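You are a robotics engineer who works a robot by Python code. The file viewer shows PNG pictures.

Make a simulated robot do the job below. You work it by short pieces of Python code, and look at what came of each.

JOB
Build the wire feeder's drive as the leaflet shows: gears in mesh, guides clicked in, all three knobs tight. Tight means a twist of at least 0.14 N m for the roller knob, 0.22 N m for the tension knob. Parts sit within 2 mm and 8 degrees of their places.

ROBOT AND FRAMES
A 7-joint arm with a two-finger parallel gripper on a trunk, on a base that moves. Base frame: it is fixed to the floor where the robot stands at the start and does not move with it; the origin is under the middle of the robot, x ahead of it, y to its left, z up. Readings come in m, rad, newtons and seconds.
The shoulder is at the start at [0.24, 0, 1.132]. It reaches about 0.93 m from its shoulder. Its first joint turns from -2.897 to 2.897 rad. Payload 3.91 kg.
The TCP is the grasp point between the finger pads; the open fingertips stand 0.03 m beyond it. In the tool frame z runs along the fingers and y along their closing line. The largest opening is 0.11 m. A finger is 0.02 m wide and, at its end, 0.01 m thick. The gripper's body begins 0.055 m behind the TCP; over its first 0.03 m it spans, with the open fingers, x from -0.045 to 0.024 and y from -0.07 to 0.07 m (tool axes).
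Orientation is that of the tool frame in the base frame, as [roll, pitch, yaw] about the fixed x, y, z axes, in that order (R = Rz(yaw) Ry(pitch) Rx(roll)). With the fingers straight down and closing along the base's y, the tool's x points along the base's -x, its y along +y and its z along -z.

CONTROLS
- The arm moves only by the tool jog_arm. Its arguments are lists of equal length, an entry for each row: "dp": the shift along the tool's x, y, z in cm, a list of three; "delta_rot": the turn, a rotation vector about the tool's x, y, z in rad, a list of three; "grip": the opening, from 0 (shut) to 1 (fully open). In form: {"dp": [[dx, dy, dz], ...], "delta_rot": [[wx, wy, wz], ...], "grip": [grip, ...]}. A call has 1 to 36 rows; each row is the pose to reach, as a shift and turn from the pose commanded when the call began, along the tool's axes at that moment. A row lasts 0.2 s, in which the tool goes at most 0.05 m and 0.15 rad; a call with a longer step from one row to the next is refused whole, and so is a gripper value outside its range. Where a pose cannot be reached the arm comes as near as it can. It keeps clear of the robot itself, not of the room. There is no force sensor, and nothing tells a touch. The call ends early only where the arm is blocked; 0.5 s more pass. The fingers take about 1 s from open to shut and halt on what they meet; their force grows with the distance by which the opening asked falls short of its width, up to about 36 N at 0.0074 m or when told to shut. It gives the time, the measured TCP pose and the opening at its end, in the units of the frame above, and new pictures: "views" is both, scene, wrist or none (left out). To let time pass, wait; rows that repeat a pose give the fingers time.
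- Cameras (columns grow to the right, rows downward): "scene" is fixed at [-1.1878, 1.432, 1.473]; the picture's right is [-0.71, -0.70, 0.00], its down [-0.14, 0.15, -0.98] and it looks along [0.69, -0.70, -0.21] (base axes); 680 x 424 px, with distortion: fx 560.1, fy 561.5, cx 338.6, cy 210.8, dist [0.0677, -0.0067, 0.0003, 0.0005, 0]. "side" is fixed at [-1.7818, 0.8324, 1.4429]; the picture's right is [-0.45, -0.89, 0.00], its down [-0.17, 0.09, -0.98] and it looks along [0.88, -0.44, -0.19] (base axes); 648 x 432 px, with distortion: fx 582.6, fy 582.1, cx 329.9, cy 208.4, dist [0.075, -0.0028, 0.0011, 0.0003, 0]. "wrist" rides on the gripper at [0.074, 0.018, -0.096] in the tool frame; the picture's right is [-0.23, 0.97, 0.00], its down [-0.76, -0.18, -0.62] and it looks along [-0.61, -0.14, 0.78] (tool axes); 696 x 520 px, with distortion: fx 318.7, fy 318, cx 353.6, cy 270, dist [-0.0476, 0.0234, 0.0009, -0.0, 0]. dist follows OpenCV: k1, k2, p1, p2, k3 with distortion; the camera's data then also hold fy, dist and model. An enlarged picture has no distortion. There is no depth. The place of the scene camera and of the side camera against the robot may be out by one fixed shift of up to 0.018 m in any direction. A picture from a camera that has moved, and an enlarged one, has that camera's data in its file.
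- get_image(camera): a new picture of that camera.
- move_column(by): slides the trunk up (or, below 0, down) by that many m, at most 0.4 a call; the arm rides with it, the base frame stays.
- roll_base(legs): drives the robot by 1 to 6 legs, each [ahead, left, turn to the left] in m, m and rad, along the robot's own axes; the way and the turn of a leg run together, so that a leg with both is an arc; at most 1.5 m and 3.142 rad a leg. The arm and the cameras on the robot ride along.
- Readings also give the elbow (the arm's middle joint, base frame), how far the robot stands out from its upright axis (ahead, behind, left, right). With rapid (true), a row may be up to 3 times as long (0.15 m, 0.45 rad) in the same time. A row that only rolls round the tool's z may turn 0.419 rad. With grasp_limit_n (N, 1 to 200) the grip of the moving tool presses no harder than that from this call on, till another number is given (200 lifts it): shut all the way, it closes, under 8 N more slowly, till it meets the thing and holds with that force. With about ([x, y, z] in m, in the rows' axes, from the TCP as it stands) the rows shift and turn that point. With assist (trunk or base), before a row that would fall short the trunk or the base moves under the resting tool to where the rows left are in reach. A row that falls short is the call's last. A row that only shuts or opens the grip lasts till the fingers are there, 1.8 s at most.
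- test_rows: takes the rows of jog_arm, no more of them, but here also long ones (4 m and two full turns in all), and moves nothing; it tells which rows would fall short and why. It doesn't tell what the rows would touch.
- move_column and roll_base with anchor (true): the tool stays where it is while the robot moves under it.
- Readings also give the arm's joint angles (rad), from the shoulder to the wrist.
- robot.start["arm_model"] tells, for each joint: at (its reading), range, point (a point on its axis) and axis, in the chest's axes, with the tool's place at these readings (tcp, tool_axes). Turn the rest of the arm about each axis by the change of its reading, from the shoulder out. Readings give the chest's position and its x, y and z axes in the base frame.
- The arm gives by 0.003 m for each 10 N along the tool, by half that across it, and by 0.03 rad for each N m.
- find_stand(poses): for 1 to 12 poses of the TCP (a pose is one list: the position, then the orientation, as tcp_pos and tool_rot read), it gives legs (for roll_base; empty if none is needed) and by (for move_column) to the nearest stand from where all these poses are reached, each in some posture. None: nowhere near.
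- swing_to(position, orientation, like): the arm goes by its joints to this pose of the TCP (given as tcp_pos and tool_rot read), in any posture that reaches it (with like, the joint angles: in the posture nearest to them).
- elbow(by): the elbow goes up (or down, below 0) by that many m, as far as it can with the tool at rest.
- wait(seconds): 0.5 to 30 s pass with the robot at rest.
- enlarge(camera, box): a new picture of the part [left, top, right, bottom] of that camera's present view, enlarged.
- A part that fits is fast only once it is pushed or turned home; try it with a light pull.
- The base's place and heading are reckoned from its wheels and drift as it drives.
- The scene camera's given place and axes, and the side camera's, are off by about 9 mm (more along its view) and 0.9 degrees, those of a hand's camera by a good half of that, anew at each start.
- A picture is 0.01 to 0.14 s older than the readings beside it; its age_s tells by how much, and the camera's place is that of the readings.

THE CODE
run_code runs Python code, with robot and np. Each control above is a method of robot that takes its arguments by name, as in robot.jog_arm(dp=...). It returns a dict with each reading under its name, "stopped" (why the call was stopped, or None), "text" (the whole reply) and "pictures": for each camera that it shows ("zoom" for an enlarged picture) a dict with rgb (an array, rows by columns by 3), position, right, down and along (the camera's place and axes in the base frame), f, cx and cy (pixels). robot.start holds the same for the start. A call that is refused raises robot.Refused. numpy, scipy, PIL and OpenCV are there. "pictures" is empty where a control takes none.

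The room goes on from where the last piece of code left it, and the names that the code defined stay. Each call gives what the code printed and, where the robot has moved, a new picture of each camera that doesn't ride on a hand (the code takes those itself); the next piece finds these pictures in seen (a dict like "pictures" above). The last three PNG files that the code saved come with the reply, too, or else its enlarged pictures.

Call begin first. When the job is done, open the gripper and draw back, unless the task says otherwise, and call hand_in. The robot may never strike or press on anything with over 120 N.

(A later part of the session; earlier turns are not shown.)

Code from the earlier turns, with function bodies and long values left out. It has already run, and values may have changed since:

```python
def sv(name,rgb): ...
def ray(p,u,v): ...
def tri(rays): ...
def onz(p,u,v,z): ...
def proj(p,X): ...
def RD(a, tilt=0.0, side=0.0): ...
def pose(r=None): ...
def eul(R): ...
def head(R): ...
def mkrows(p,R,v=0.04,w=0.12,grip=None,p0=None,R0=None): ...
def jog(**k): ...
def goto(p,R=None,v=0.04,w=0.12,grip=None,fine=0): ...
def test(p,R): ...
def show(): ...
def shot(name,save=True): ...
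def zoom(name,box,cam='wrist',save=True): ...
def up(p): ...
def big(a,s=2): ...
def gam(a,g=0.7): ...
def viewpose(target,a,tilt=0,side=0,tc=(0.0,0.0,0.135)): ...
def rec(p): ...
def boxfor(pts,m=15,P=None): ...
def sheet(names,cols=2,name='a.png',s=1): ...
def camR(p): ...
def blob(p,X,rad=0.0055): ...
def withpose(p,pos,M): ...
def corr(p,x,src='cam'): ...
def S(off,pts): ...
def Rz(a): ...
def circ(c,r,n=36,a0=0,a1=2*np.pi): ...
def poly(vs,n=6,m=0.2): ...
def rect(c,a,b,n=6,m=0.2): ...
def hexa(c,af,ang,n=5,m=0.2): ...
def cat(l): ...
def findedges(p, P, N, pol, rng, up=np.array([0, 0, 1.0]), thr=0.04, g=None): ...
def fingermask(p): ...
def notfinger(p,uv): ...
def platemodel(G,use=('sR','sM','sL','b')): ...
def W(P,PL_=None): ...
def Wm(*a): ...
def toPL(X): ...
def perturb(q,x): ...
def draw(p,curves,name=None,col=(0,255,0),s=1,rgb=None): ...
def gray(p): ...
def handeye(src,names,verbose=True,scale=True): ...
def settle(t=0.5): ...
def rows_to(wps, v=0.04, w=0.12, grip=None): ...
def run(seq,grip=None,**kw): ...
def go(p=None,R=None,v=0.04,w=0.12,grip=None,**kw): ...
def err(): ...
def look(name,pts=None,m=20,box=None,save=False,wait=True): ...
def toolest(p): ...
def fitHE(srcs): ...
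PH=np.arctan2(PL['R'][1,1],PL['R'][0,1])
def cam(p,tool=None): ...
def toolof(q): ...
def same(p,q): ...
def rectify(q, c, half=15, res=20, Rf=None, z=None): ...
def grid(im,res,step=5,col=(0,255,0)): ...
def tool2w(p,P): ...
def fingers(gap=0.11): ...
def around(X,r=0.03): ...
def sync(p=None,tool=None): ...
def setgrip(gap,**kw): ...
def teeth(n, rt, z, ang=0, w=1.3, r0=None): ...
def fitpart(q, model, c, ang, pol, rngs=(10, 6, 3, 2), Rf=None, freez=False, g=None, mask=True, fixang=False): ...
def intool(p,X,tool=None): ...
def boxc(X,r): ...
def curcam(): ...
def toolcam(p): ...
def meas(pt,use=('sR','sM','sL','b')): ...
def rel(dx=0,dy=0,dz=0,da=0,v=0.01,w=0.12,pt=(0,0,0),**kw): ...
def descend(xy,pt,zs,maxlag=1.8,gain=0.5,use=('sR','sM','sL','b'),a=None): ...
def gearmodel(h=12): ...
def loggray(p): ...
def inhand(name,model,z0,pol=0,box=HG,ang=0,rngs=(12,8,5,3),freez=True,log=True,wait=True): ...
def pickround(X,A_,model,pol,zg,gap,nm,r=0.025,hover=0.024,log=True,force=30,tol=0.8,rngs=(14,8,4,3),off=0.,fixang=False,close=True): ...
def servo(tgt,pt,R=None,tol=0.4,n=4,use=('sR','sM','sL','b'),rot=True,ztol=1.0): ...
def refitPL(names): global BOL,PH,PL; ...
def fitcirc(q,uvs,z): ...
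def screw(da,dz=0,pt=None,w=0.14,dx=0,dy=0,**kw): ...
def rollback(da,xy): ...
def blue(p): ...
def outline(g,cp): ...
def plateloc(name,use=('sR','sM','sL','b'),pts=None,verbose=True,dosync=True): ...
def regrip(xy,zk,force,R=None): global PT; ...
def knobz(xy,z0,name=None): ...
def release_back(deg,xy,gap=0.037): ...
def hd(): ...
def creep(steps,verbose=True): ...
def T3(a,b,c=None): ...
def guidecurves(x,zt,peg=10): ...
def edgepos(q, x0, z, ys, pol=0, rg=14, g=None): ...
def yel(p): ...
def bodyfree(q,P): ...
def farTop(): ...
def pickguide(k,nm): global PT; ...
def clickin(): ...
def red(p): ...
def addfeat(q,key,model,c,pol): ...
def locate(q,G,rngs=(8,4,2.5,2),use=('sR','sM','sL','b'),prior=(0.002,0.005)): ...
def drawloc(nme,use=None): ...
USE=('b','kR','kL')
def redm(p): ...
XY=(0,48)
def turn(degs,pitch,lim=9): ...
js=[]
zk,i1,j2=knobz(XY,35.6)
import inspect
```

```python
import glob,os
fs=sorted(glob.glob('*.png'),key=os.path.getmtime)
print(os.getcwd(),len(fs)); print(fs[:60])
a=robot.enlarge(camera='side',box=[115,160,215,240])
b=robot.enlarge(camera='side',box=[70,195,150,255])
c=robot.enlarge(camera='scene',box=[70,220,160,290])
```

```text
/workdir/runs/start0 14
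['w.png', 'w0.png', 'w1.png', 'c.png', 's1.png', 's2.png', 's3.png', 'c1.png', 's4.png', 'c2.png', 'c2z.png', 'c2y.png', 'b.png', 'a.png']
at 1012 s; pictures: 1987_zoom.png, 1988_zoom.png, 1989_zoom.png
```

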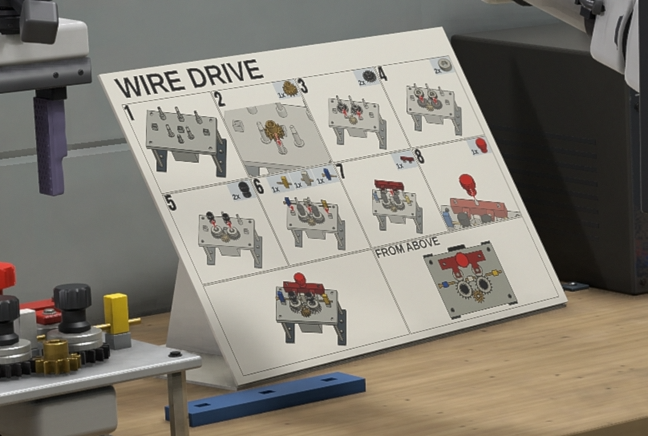

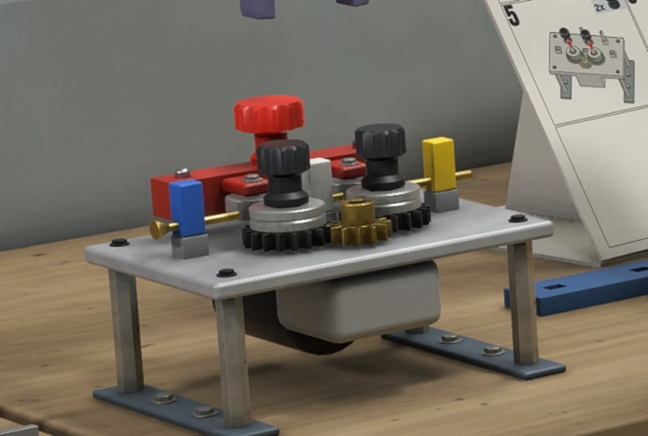

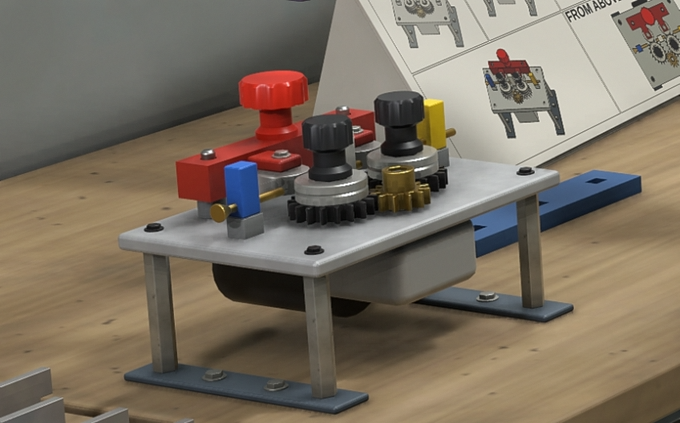

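```python
setgrip(0.11)
print(test(Wm(0,-110,240),RD(PH)))
go(Wm(0,-110,240),RD(PH),v=0.04)
robot.wait(seconds=2)
show()
a=robot.enlarge(camera='scene',box=[50,130,230,300])
b=robot.enlarge(camera='side',box=[70,195,150,255])
```

```text
every row is in reach
t 1014.1 tcp [0.6375 0.5542 1.1485] head 0.4196 z [ 0.0036 -0.0056 -1.    ] gap 0.1099 q [0.063, 1.988, -1.342, 1.681, 2.014, -1.74, 1.677] elbow [0.7832, 0.2335, 1.2803] trunk [-0.643, 0.039]
at 1016 s; pictures: scene, side, 1994_zoom.png, 1995_zoom.png
```

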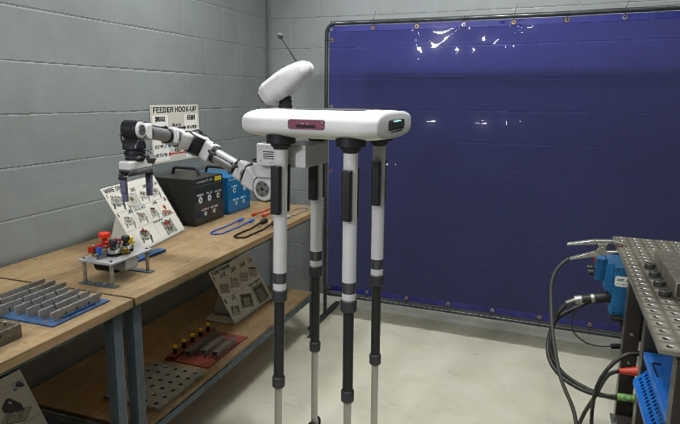

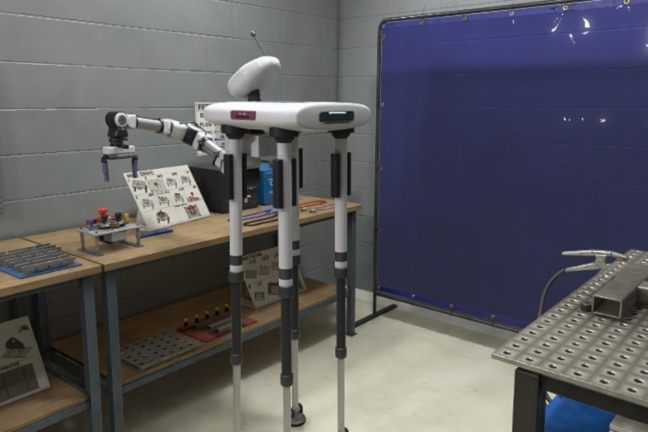

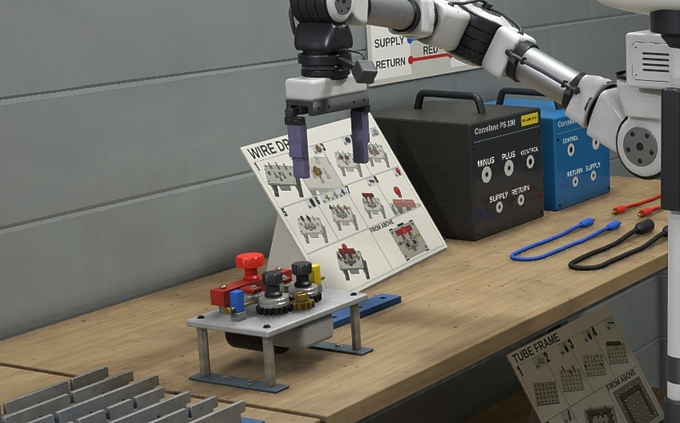

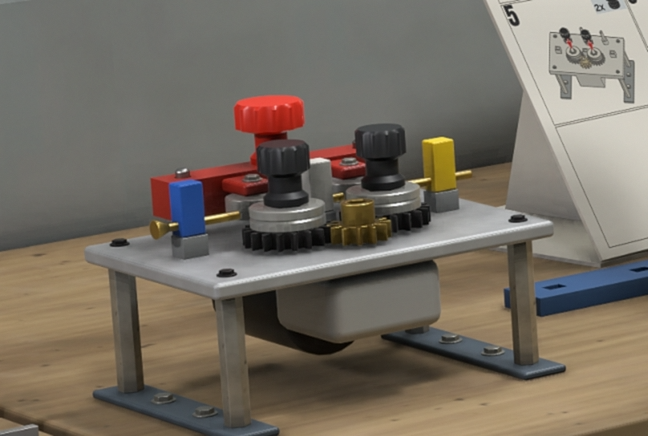

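Request:
hand_in()

```text
Handed in.
```

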